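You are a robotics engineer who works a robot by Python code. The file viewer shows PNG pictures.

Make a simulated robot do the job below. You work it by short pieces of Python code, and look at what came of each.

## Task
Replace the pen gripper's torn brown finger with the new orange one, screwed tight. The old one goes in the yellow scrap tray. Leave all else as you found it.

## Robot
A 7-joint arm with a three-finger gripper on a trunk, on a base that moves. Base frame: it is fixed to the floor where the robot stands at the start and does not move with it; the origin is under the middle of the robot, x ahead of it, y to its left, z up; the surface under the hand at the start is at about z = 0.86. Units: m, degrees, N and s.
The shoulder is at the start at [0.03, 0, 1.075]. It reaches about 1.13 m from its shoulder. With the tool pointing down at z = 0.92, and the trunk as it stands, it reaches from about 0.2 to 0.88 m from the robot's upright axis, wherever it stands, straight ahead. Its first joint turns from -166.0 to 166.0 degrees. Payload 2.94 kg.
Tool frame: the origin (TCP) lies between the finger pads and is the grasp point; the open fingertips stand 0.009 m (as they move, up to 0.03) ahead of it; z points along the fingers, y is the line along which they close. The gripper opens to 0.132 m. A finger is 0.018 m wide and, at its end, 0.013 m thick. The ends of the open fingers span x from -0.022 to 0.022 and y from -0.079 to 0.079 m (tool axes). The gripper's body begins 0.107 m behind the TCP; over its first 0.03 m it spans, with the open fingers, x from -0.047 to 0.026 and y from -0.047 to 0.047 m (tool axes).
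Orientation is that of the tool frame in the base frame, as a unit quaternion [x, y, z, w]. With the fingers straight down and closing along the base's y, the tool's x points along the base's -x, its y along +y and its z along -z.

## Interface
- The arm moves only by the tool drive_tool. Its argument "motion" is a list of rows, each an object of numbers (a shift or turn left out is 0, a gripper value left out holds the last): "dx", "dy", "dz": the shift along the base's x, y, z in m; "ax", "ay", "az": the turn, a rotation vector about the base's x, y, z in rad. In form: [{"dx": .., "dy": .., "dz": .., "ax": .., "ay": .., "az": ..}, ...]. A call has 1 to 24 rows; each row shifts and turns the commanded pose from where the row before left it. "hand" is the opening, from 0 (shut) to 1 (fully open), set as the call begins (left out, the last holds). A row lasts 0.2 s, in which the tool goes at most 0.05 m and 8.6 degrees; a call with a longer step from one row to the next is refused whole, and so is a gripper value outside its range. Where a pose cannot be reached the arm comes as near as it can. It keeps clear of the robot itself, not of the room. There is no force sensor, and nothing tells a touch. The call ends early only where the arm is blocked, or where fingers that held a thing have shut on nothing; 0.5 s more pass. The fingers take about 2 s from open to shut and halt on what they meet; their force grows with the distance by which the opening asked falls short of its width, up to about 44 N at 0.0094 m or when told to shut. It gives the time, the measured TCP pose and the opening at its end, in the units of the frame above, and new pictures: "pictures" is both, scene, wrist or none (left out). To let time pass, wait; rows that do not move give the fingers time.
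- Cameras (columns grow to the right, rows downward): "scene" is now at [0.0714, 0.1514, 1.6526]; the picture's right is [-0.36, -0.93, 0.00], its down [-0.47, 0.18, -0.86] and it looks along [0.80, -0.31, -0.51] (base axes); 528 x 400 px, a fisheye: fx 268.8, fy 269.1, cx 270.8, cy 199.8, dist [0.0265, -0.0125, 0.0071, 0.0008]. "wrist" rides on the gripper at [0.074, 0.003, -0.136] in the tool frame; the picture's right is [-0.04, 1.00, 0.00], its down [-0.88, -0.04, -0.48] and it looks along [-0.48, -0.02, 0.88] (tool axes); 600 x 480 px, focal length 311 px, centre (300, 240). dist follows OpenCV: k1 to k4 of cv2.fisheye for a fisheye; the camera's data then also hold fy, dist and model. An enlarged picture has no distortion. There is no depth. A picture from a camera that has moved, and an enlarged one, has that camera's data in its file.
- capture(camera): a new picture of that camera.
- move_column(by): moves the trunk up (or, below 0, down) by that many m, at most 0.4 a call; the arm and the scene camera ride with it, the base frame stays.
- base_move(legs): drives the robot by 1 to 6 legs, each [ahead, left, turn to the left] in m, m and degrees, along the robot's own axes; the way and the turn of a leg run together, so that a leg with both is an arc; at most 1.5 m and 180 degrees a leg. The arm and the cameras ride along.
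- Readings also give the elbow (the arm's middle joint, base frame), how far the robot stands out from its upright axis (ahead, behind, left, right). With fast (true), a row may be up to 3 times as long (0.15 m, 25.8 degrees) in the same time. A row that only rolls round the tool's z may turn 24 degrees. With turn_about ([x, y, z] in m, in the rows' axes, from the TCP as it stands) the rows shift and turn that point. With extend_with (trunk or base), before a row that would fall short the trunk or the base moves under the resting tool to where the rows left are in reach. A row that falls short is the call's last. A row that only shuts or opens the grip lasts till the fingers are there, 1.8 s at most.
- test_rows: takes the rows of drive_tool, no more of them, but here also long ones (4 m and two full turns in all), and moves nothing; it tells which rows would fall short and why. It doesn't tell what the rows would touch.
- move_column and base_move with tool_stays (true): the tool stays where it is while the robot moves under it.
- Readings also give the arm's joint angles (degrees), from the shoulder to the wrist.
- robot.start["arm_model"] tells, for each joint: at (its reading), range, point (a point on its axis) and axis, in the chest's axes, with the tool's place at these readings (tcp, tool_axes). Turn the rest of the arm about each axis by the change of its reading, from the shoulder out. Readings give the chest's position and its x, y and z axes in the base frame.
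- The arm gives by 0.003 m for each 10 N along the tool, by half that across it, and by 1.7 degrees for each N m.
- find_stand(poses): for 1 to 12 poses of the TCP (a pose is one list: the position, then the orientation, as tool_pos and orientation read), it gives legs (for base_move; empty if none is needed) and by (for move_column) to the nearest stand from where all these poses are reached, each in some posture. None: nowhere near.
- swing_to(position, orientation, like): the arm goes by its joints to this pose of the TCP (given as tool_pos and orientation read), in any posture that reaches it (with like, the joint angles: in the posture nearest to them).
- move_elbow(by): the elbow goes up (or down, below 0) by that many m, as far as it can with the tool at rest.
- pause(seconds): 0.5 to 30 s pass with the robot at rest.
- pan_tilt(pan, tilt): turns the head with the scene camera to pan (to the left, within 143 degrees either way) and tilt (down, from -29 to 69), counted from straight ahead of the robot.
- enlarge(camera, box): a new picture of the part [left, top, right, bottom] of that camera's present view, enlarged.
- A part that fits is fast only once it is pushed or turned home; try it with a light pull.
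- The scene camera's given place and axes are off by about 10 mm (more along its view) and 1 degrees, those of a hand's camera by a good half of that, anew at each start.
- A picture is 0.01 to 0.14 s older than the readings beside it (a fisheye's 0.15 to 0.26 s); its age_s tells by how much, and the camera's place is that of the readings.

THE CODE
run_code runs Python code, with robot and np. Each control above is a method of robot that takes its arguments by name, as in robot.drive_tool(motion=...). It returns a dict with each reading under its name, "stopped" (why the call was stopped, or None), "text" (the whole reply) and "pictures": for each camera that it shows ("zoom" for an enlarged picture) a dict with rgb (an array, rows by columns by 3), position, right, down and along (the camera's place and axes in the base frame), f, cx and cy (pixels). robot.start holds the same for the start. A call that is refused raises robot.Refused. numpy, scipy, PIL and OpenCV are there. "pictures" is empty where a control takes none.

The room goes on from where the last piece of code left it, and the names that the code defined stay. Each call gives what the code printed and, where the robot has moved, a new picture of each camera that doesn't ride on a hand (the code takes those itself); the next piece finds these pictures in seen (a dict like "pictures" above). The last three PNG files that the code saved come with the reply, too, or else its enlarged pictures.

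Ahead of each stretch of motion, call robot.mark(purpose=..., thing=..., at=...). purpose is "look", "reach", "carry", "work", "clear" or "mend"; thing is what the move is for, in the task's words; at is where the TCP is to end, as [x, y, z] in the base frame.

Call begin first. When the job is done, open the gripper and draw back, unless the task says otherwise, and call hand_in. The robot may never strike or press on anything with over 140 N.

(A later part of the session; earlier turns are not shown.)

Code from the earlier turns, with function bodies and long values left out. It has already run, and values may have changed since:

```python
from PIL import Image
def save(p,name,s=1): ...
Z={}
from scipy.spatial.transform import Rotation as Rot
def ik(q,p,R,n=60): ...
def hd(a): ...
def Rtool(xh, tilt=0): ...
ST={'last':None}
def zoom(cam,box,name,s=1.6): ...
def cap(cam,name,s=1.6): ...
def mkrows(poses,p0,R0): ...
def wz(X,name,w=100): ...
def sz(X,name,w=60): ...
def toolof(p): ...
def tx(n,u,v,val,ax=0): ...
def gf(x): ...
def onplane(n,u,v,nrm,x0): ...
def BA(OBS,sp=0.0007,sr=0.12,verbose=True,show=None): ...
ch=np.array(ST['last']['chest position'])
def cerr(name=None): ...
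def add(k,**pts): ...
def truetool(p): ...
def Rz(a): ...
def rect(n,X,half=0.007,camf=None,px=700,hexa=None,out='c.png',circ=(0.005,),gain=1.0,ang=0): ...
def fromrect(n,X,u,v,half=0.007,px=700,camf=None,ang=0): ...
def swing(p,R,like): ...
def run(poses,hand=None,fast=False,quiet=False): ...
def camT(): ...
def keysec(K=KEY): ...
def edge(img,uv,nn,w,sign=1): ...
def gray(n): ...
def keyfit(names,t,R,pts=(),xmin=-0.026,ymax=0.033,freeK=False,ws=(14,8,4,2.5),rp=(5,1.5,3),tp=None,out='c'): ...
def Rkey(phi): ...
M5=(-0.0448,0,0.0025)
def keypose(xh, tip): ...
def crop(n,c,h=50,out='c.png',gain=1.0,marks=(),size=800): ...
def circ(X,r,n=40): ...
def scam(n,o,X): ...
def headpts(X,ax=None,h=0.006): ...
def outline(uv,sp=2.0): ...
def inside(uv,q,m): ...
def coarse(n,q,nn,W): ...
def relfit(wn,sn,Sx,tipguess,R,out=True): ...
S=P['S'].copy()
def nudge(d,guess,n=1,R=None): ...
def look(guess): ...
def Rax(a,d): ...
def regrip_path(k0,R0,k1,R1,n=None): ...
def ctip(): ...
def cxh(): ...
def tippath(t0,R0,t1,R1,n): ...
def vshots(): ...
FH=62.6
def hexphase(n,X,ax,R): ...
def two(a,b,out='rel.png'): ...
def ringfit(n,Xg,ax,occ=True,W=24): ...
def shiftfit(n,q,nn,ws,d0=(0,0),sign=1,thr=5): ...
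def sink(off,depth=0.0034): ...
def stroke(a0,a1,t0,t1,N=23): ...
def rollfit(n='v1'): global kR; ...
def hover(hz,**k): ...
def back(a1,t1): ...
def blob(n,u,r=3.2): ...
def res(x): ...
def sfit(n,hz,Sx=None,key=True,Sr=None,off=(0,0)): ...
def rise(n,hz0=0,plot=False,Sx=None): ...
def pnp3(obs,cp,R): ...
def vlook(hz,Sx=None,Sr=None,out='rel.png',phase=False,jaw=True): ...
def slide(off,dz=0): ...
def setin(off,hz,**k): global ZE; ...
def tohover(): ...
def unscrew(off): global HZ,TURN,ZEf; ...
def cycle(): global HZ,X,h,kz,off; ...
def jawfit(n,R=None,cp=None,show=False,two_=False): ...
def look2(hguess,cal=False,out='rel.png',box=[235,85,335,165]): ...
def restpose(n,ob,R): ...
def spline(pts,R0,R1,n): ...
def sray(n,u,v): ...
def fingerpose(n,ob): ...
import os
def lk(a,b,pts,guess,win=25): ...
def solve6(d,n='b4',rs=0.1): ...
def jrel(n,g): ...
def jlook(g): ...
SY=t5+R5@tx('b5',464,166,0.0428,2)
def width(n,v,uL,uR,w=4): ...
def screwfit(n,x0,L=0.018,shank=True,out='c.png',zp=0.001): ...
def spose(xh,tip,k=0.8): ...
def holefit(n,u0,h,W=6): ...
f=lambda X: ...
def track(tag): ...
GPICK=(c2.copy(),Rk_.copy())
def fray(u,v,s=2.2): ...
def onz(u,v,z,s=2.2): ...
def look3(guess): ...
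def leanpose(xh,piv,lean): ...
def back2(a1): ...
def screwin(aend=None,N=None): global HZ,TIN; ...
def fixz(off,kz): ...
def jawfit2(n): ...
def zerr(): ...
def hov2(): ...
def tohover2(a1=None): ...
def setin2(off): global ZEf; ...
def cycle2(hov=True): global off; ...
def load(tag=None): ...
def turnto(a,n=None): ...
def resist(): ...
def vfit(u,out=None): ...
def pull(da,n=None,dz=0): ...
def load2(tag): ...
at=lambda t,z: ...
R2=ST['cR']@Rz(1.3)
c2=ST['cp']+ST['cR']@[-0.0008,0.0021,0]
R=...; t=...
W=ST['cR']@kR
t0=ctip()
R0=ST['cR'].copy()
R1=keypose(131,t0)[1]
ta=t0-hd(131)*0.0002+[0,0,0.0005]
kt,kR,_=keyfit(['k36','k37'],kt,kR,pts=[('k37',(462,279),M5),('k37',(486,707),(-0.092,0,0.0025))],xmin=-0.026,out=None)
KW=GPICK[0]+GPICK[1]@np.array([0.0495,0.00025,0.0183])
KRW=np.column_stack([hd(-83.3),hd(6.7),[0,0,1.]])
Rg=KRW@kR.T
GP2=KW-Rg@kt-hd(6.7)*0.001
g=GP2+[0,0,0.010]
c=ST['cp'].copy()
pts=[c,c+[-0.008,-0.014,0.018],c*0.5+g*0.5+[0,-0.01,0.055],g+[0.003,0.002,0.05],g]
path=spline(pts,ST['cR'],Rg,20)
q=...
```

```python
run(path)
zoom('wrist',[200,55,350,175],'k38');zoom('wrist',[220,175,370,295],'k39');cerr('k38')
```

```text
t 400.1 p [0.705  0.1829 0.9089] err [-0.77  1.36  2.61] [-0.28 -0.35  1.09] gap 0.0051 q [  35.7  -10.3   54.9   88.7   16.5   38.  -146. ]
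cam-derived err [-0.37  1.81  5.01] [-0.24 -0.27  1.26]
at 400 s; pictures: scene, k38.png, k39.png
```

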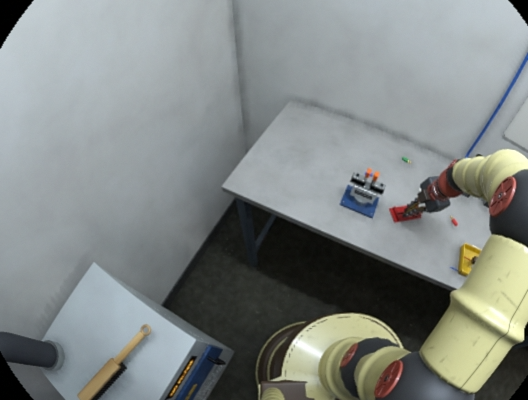

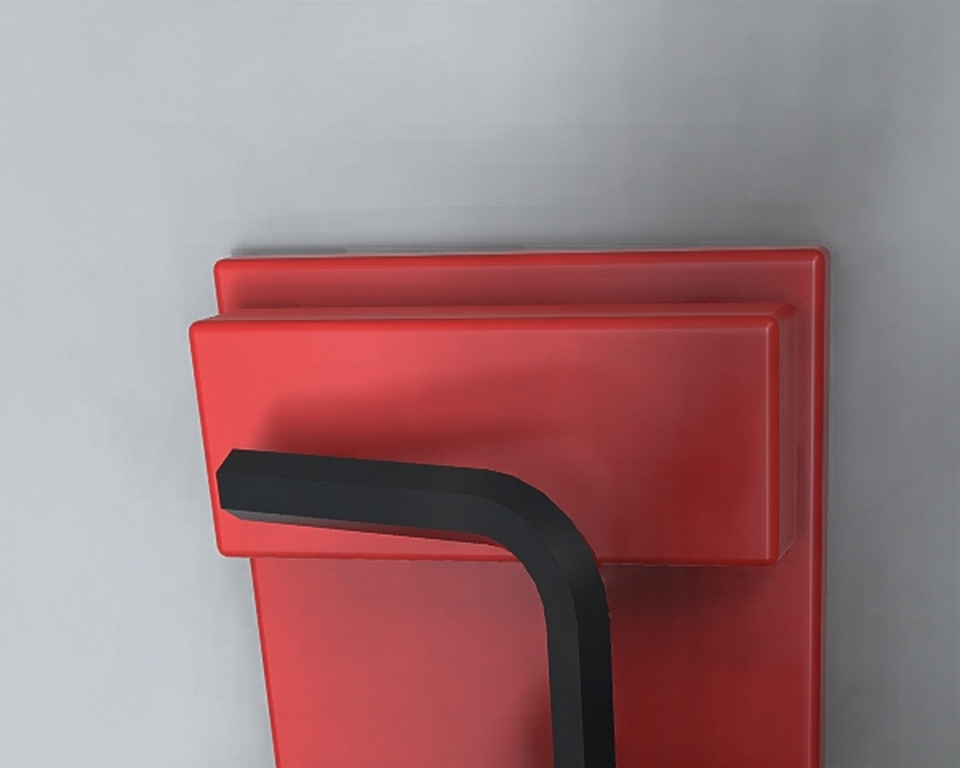

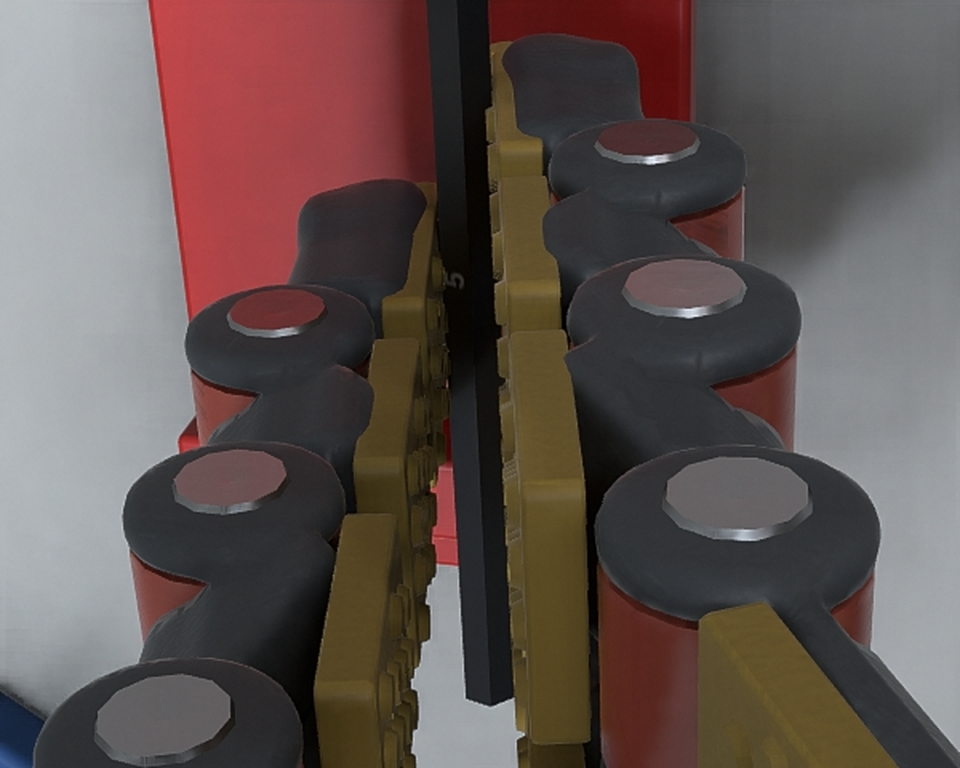

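```python
kt,kR,_=keyfit(['k38','k39'],kt,Rkey(60),pts=[('k39',(454,281),M5)],xmin=-0.026,ws=(22,14,8,4,2.5))
W=ST['R']@kR;print('short arm slope',np.degrees(np.arcsin(W[2,1])))
print([np.round(tx('k39',u,v,x)*1e3,1) for u,v,x in ((560,35,0.021),(610,42,0.021),(634,55,0.021),(640,118,0.021),(745,175,0.021))])
M=np.array([[58,43,-17],[58,-12.3,-17],[54.3,40.5,-5],[54.3,-10.3,-5],[35,40.5,-5],[35,-10.3,-5]])
print(restpose('k38',np.array([(216,261),(826,248),(191,323),(777,318),(219,555),(776,565)]),toolof(Z['k38'])[1]), toolof(Z['k38'])[0], toolof(Z['k38'])[1]@kt*1e3)
Z['tmp']=Z['k38'];print(restpose('tmp',np.array([(132,318),(781,282),(106,384),(732,357),(146,628),(740,619)]),GPICK[1]),GPICK[1]@[49.7,-0.47,18.2])
```

```text
key corner [49.203   0.4616 16.9055] tip [ 50.0037 -28.2027  33.237 ] x [ 0.9995  0.0099 -0.0316] y [ 0.0243 -0.8686  0.4949] angle from z 60.33 med px 0.02 sd [0.06 0.03 0.26] [0.17 0.15 0.1 ] 
short arm slope -15.713883978020405
[array([21. ,  8.9, 32.2]), array([21. , 13.3, 29.6]), array([21. , 15.2, 25.7]), array([21. , 14.8,  9.9]), array([21. , 21.8, -3.2])]
(array([  2.3591,  -6.6133, -28.8603,   0.5891]), array([-1.3,  0.9, -0.2,  3.5, -1.4, -0.9,  0.2, -1.7,  1.6, -0.8,  1.1,
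       -0.9])) [0.7054 0.1834 0.9113] [ 10.7387 -47.9742 -17.0323]
(array([  0.7846,  -5.5956, -14.1138,   0.509 ]), array([-0.5,  0.8, -0.1,  3.4, -1.8, -1.1, -0.5, -1.9,  1.5, -0.5,  1.5,
       -0.6])) [  9.9735 -48.9484 -17.4967]
at 400 s; pictures: c0.png, c1.png
```

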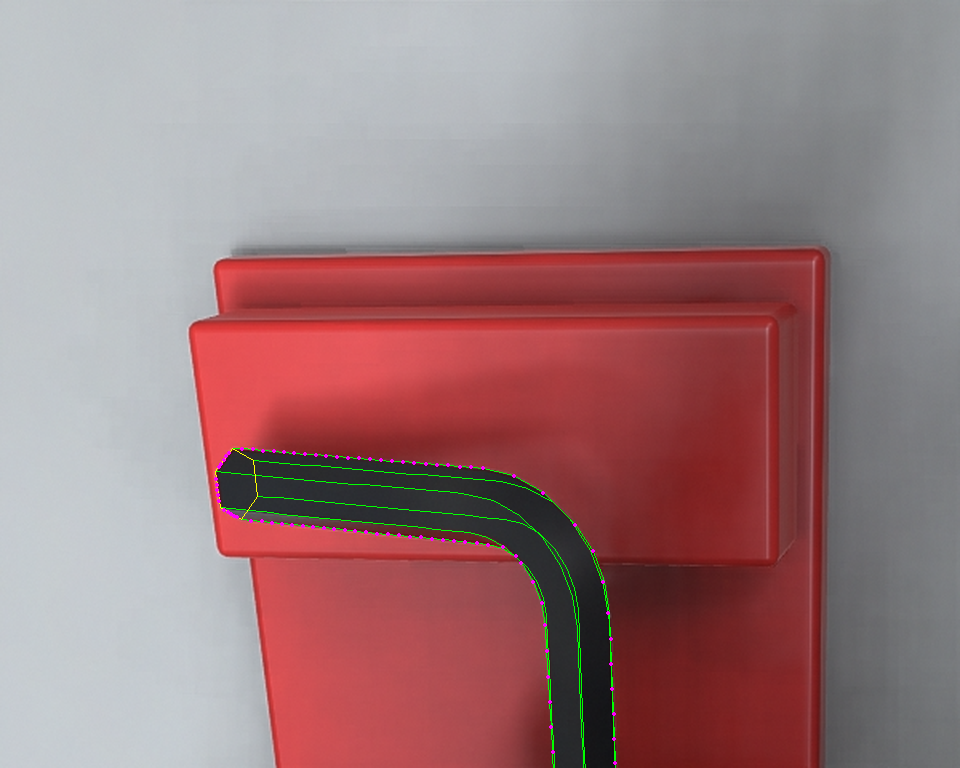

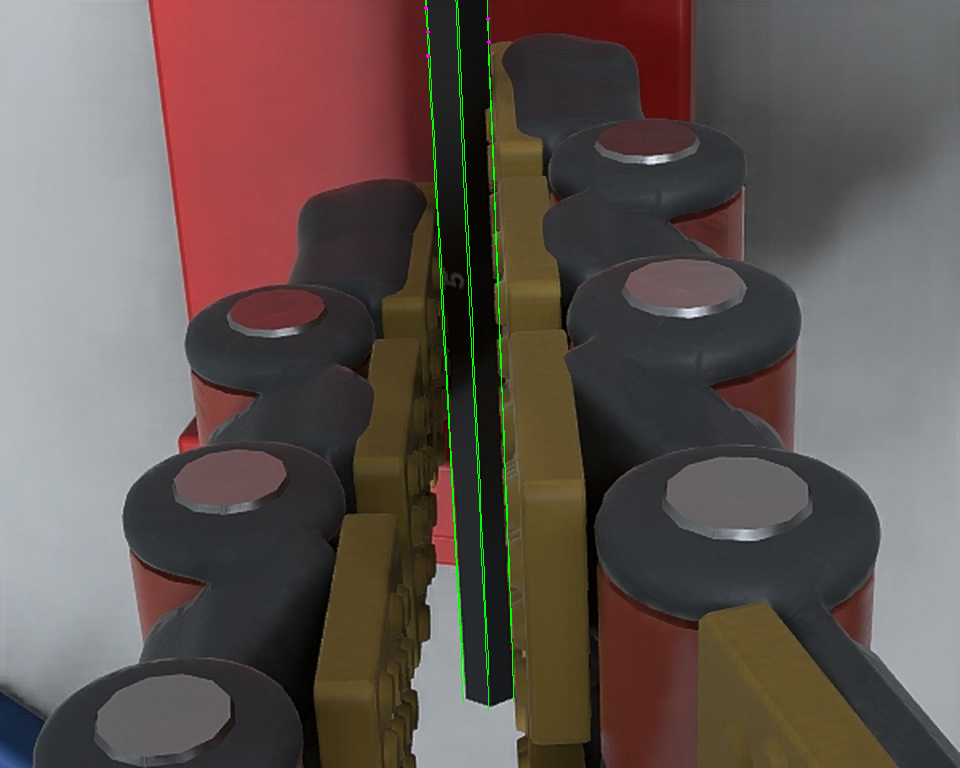

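```python
Wn=toolof(Z['k38'])[1]@kR;Wt=Rax(hd(-83.0),-4.7)@np.column_stack([hd(-83.0),hd(7.0),[0,0,1.]]);print(Wt[2,1])
rv=Rot.from_matrix(Wt@Wn.T).as_rotvec();k0=ST['cp']+ST['cR']@kt;R0=ST['cR'].copy();d=np.array([-0.0003,-0.0018,-0.0118]);path=[]
for u,v in ((0.3,0.15),(0.65,0.42),(0.9,0.72),(1,0.92),(1,1)):
    R=Rot.from_rotvec(rv*u).as_matrix()@R0;path.append((k0+d*v-R@kt,R))
run(path)
zoom('wrist',[200,55,350,175],'k38');zoom('wrist',[220,175,370,295],'k39');cerr('k38')
```

```text
-0.08193850863004092
t 401.3 p [0.7019 0.1799 0.8975] err [-0.55  0.82  3.11] [-0.34 -0.3   0.97] gap 0.0048 q [  41.   -16.2   63.1   89.6   37.7   33.3 -168.6]
cam-derived err [-0.49  1.59  2.08] [-0.34 -0.16  1.13]
at 401 s; pictures: scene, k38.png, k39.png
```

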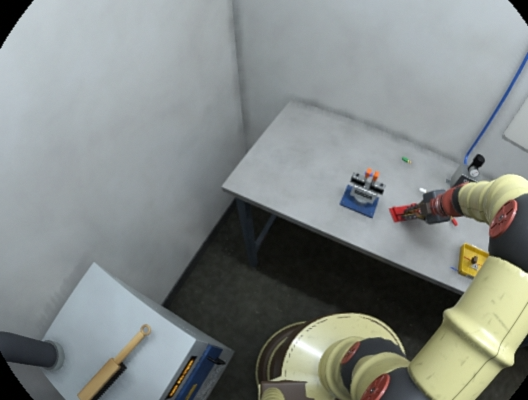

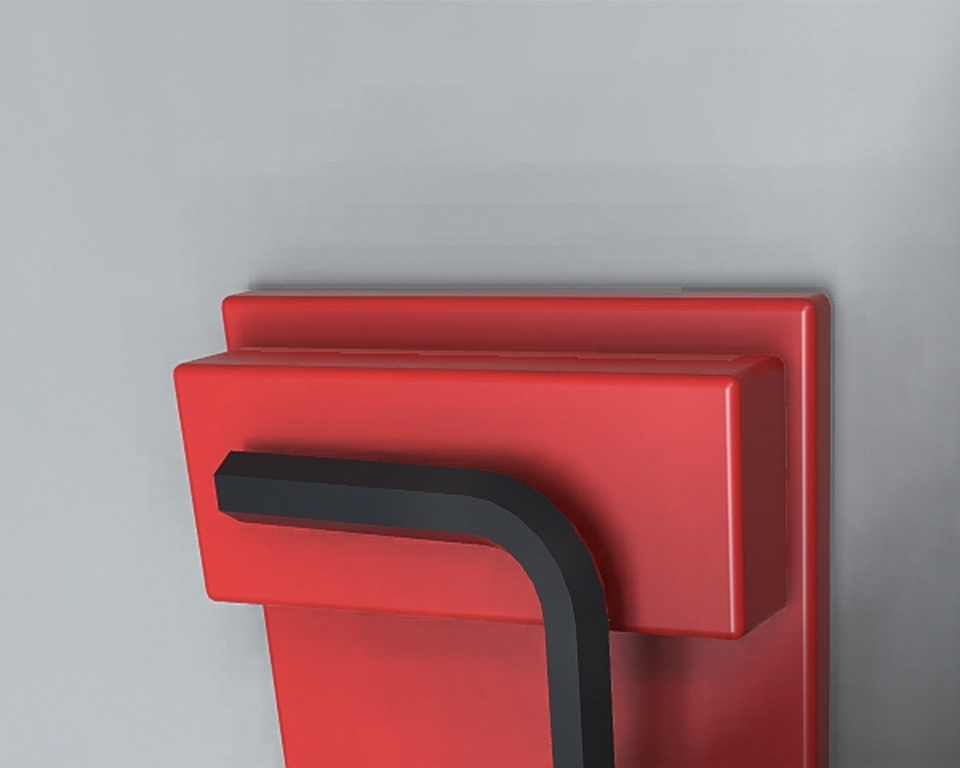

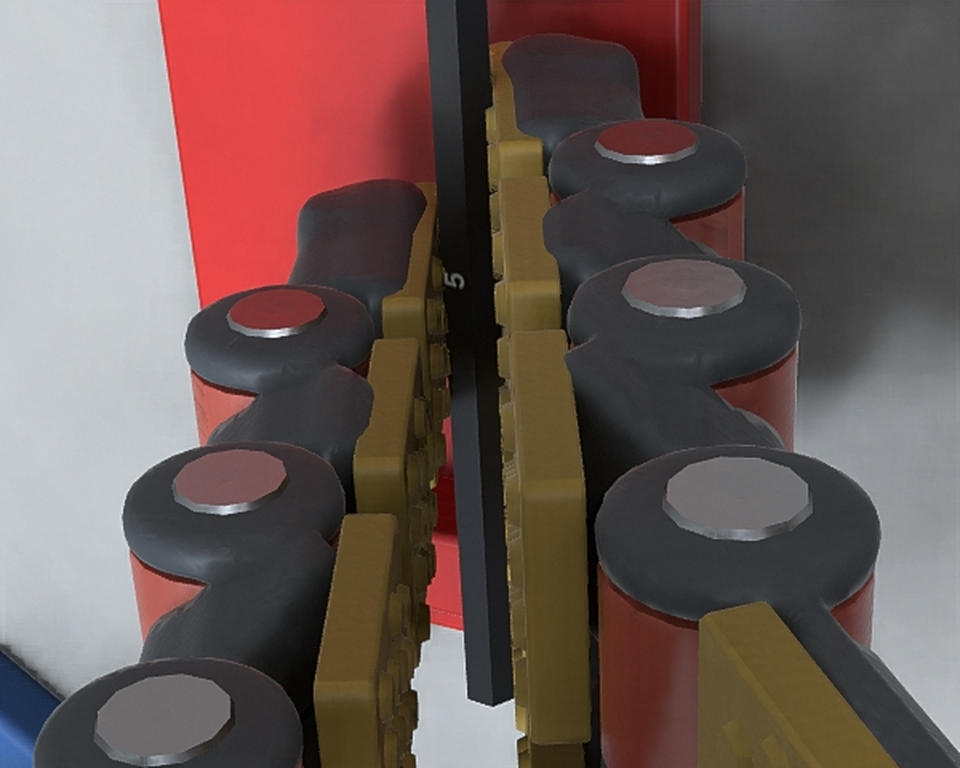

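```python
Rt=toolof(Z['k38'])[1];x,res=restpose('k38',np.array([(223,296),(818,296),(175,365),(738,375),(208,600),(740,638)]),Rt);rel=Rt@kt*1e3-x[:3]-[9.19,-43.35,-3.38];print(x,res,rel)
if rel[2]<4.2:
    robot.mark(purpose='clear',thing='hex key',at=list(map(float,ST['cp']+[-0.06,-0.02,0.16])))
    run([(ST['cp'].copy(),ST['cR'].copy())],hand=0.0125/0.132)
    zoom('wrist',[200,55,350,175],'k38');zoom('wrist',[220,175,370,295],'k39')
```

```text
[  5.5106  -3.4237 -15.8431   0.6739] [ 0.4  1.7  0.3  2.9 -2.7 -0.6 -1.  -0.6  0.4 -1.8  2.6 -1.7] [-1.1065 -0.5314  2.3598]
t 402.3 p [0.7022 0.1799 0.8978] err [-0.25  0.82  3.41] [-0.29 -0.2   1.06] gap 0.0127 q [  40.8  -16.1   62.9   89.5   37.4   33.4 -168.2]
at 402 s; pictures: scene, k38.png, k39.png
```

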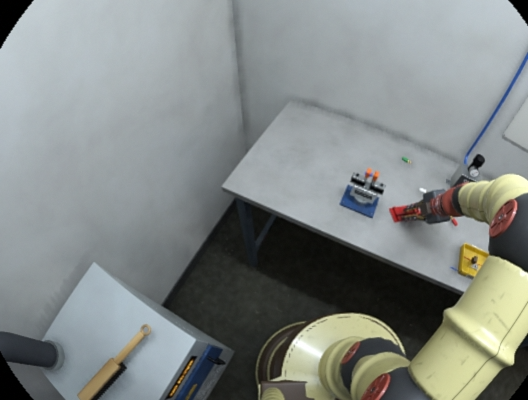

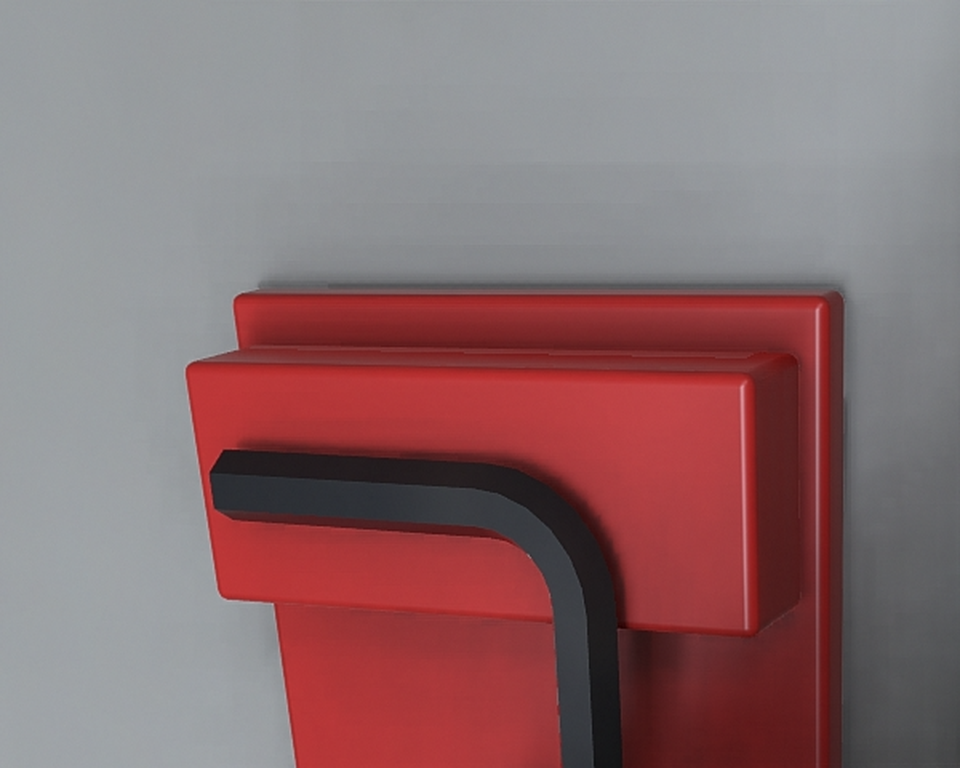

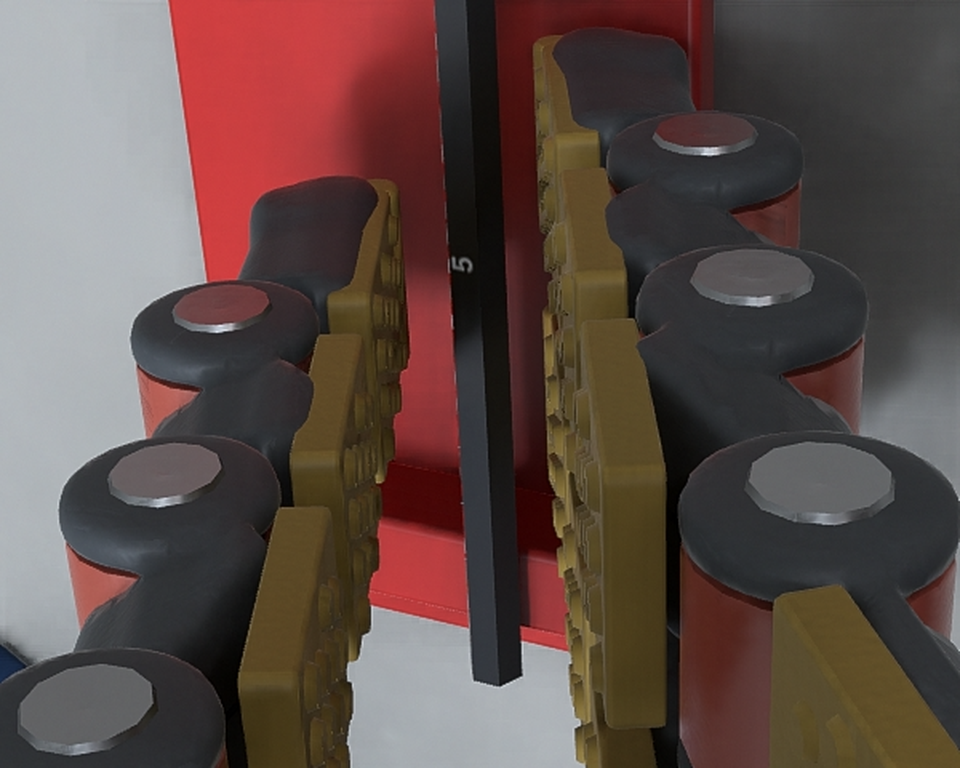

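```python
c=ST['cp'].copy();R=ST['cR'].copy();z=R[:,2]
run([(c-z*0.006,R),(c-z*0.018,R),(c-z*0.036,R)],quiet=True)
c1=ST['cp'].copy();g=c+[-0.06,-0.02,0.17]
run(spline([c1,c1-z*0.04,g],R,Rtool(-86,5),7),hand=0.7)
sz(S+[0,0,0.0]+0.04*hd(FH),'a',60);sz(GPICK[0]-[0,0,0.02],'b',60)
Image.fromarray(np.hstack([np.array(Image.open(f)) for f in ('a.png','b.png')])).save('rel.png');os.remove('a.png');os.remove('b.png')
cap('wrist','w')
```

```text
t 405.4 p [0.6439 0.1603 1.0663] err [1.45 1.22 1.91] [ 0.11 -0.19  1.12] gap 0.0919 q [  38.6  -16.6   43.    88.5    4.2   61.3 -135.3]
at 405 s; pictures: scene, rel.png, w.png
```

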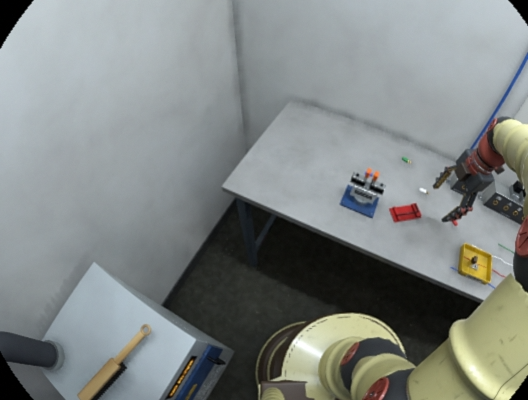

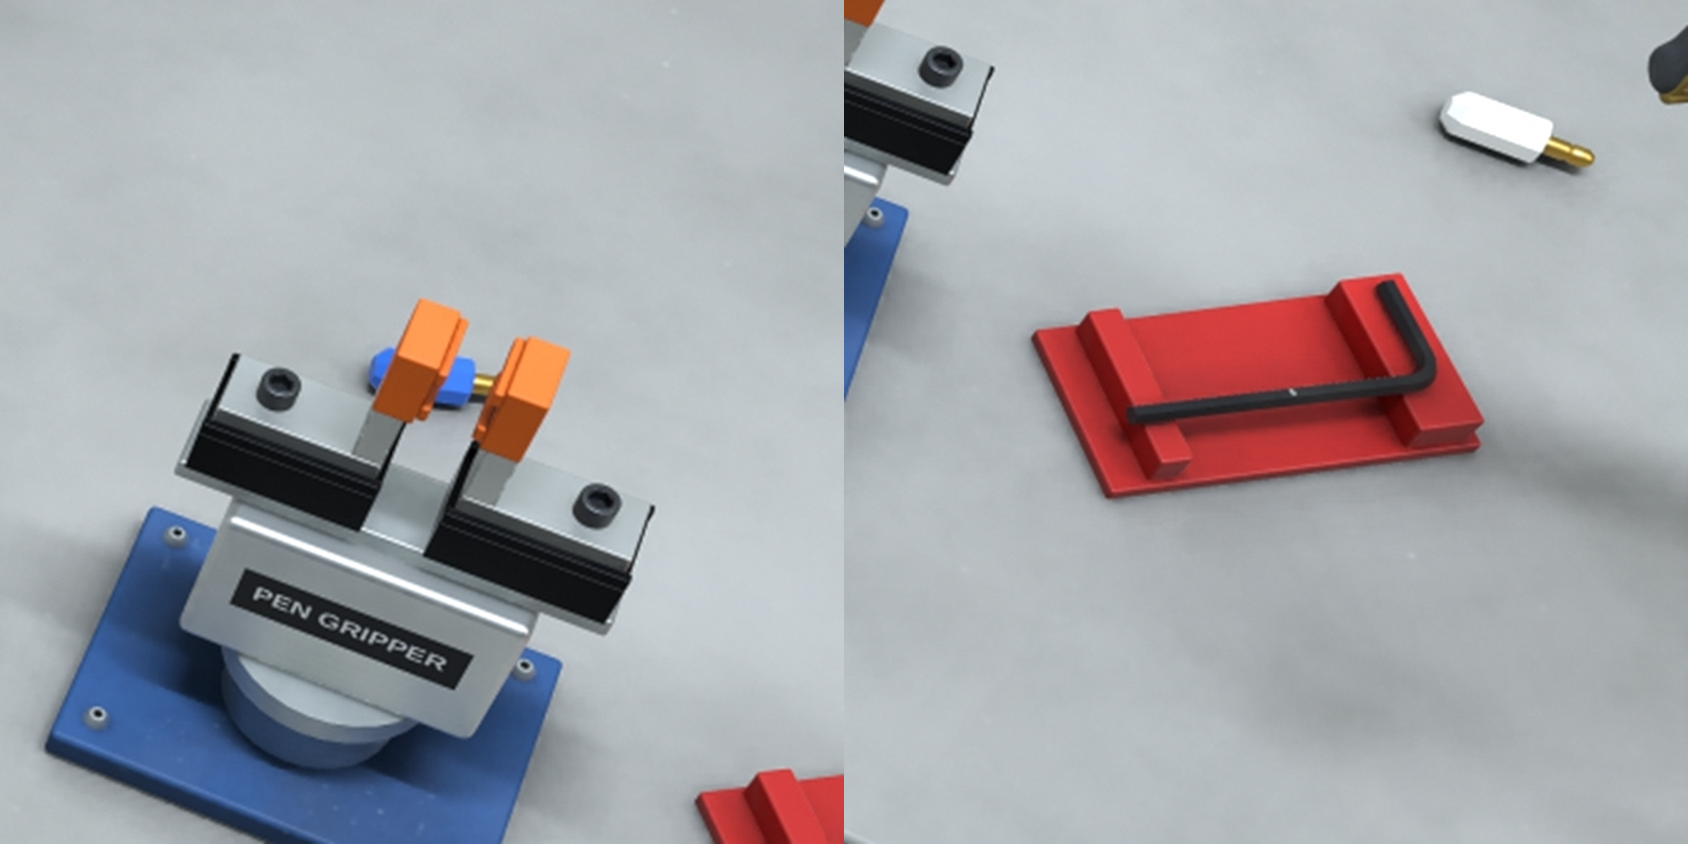

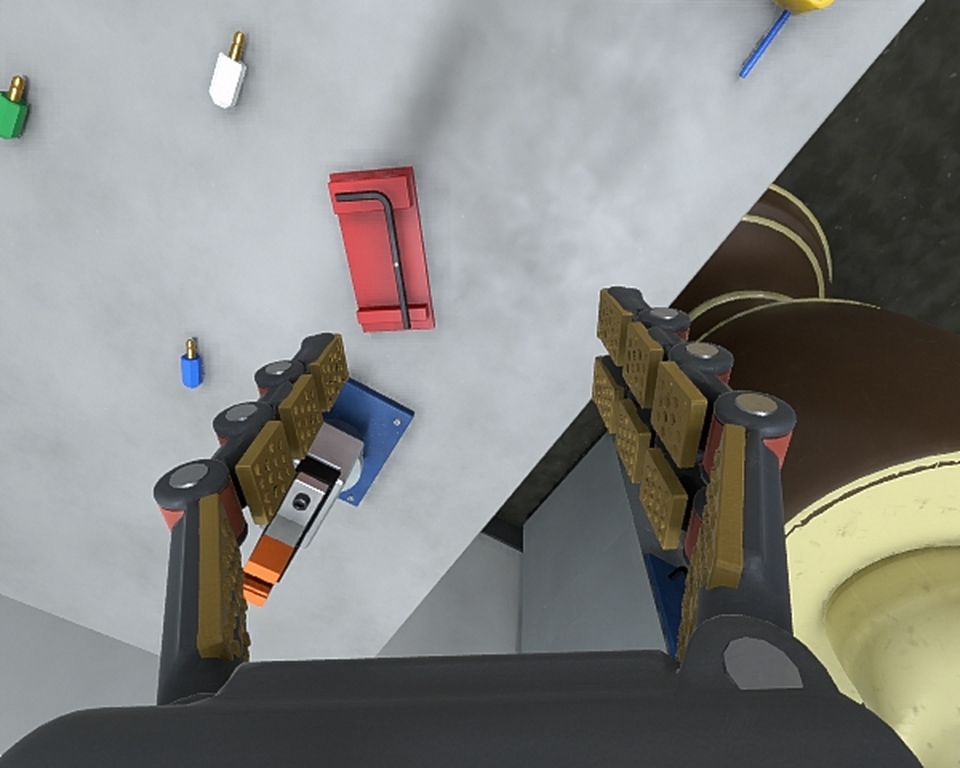

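```python
sz(SY,'yt3',60);zoom('scene',[328,110,528,310],'ss')
```

```text
at 405 s; pictures: yt3.png, ss.png
```

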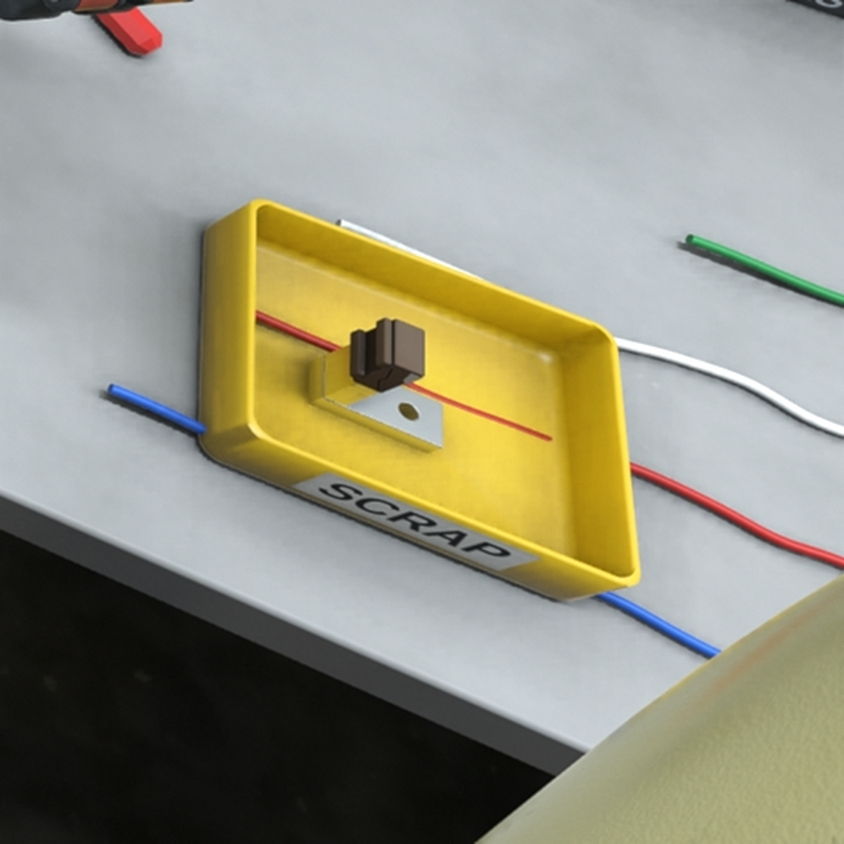

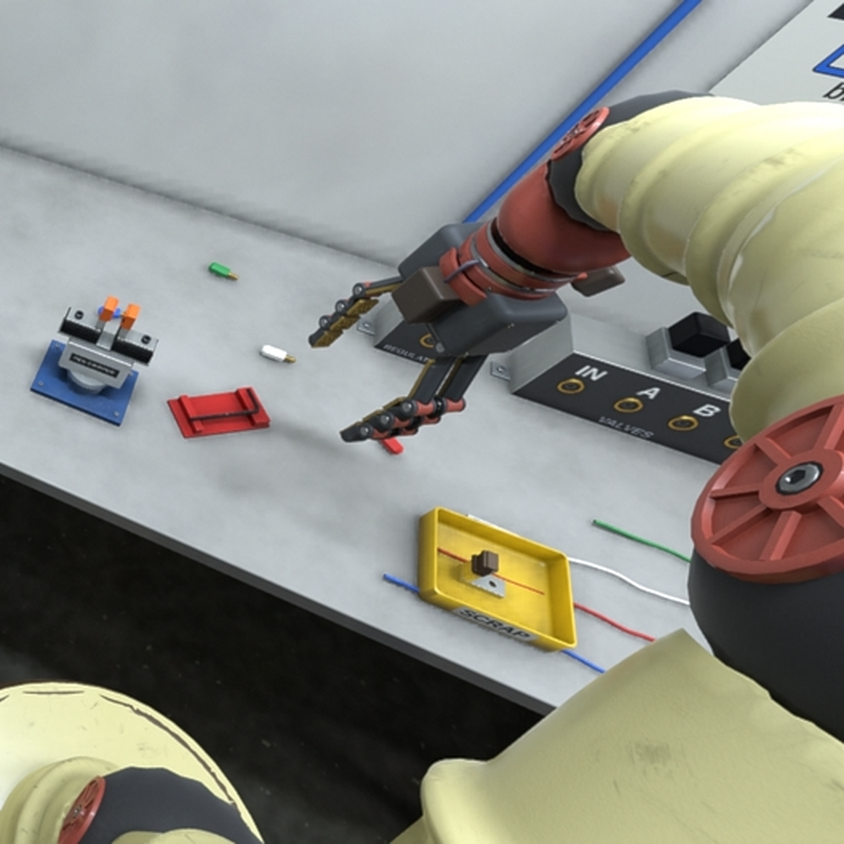

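Request:
hand_in()

```text
Handed in.
```

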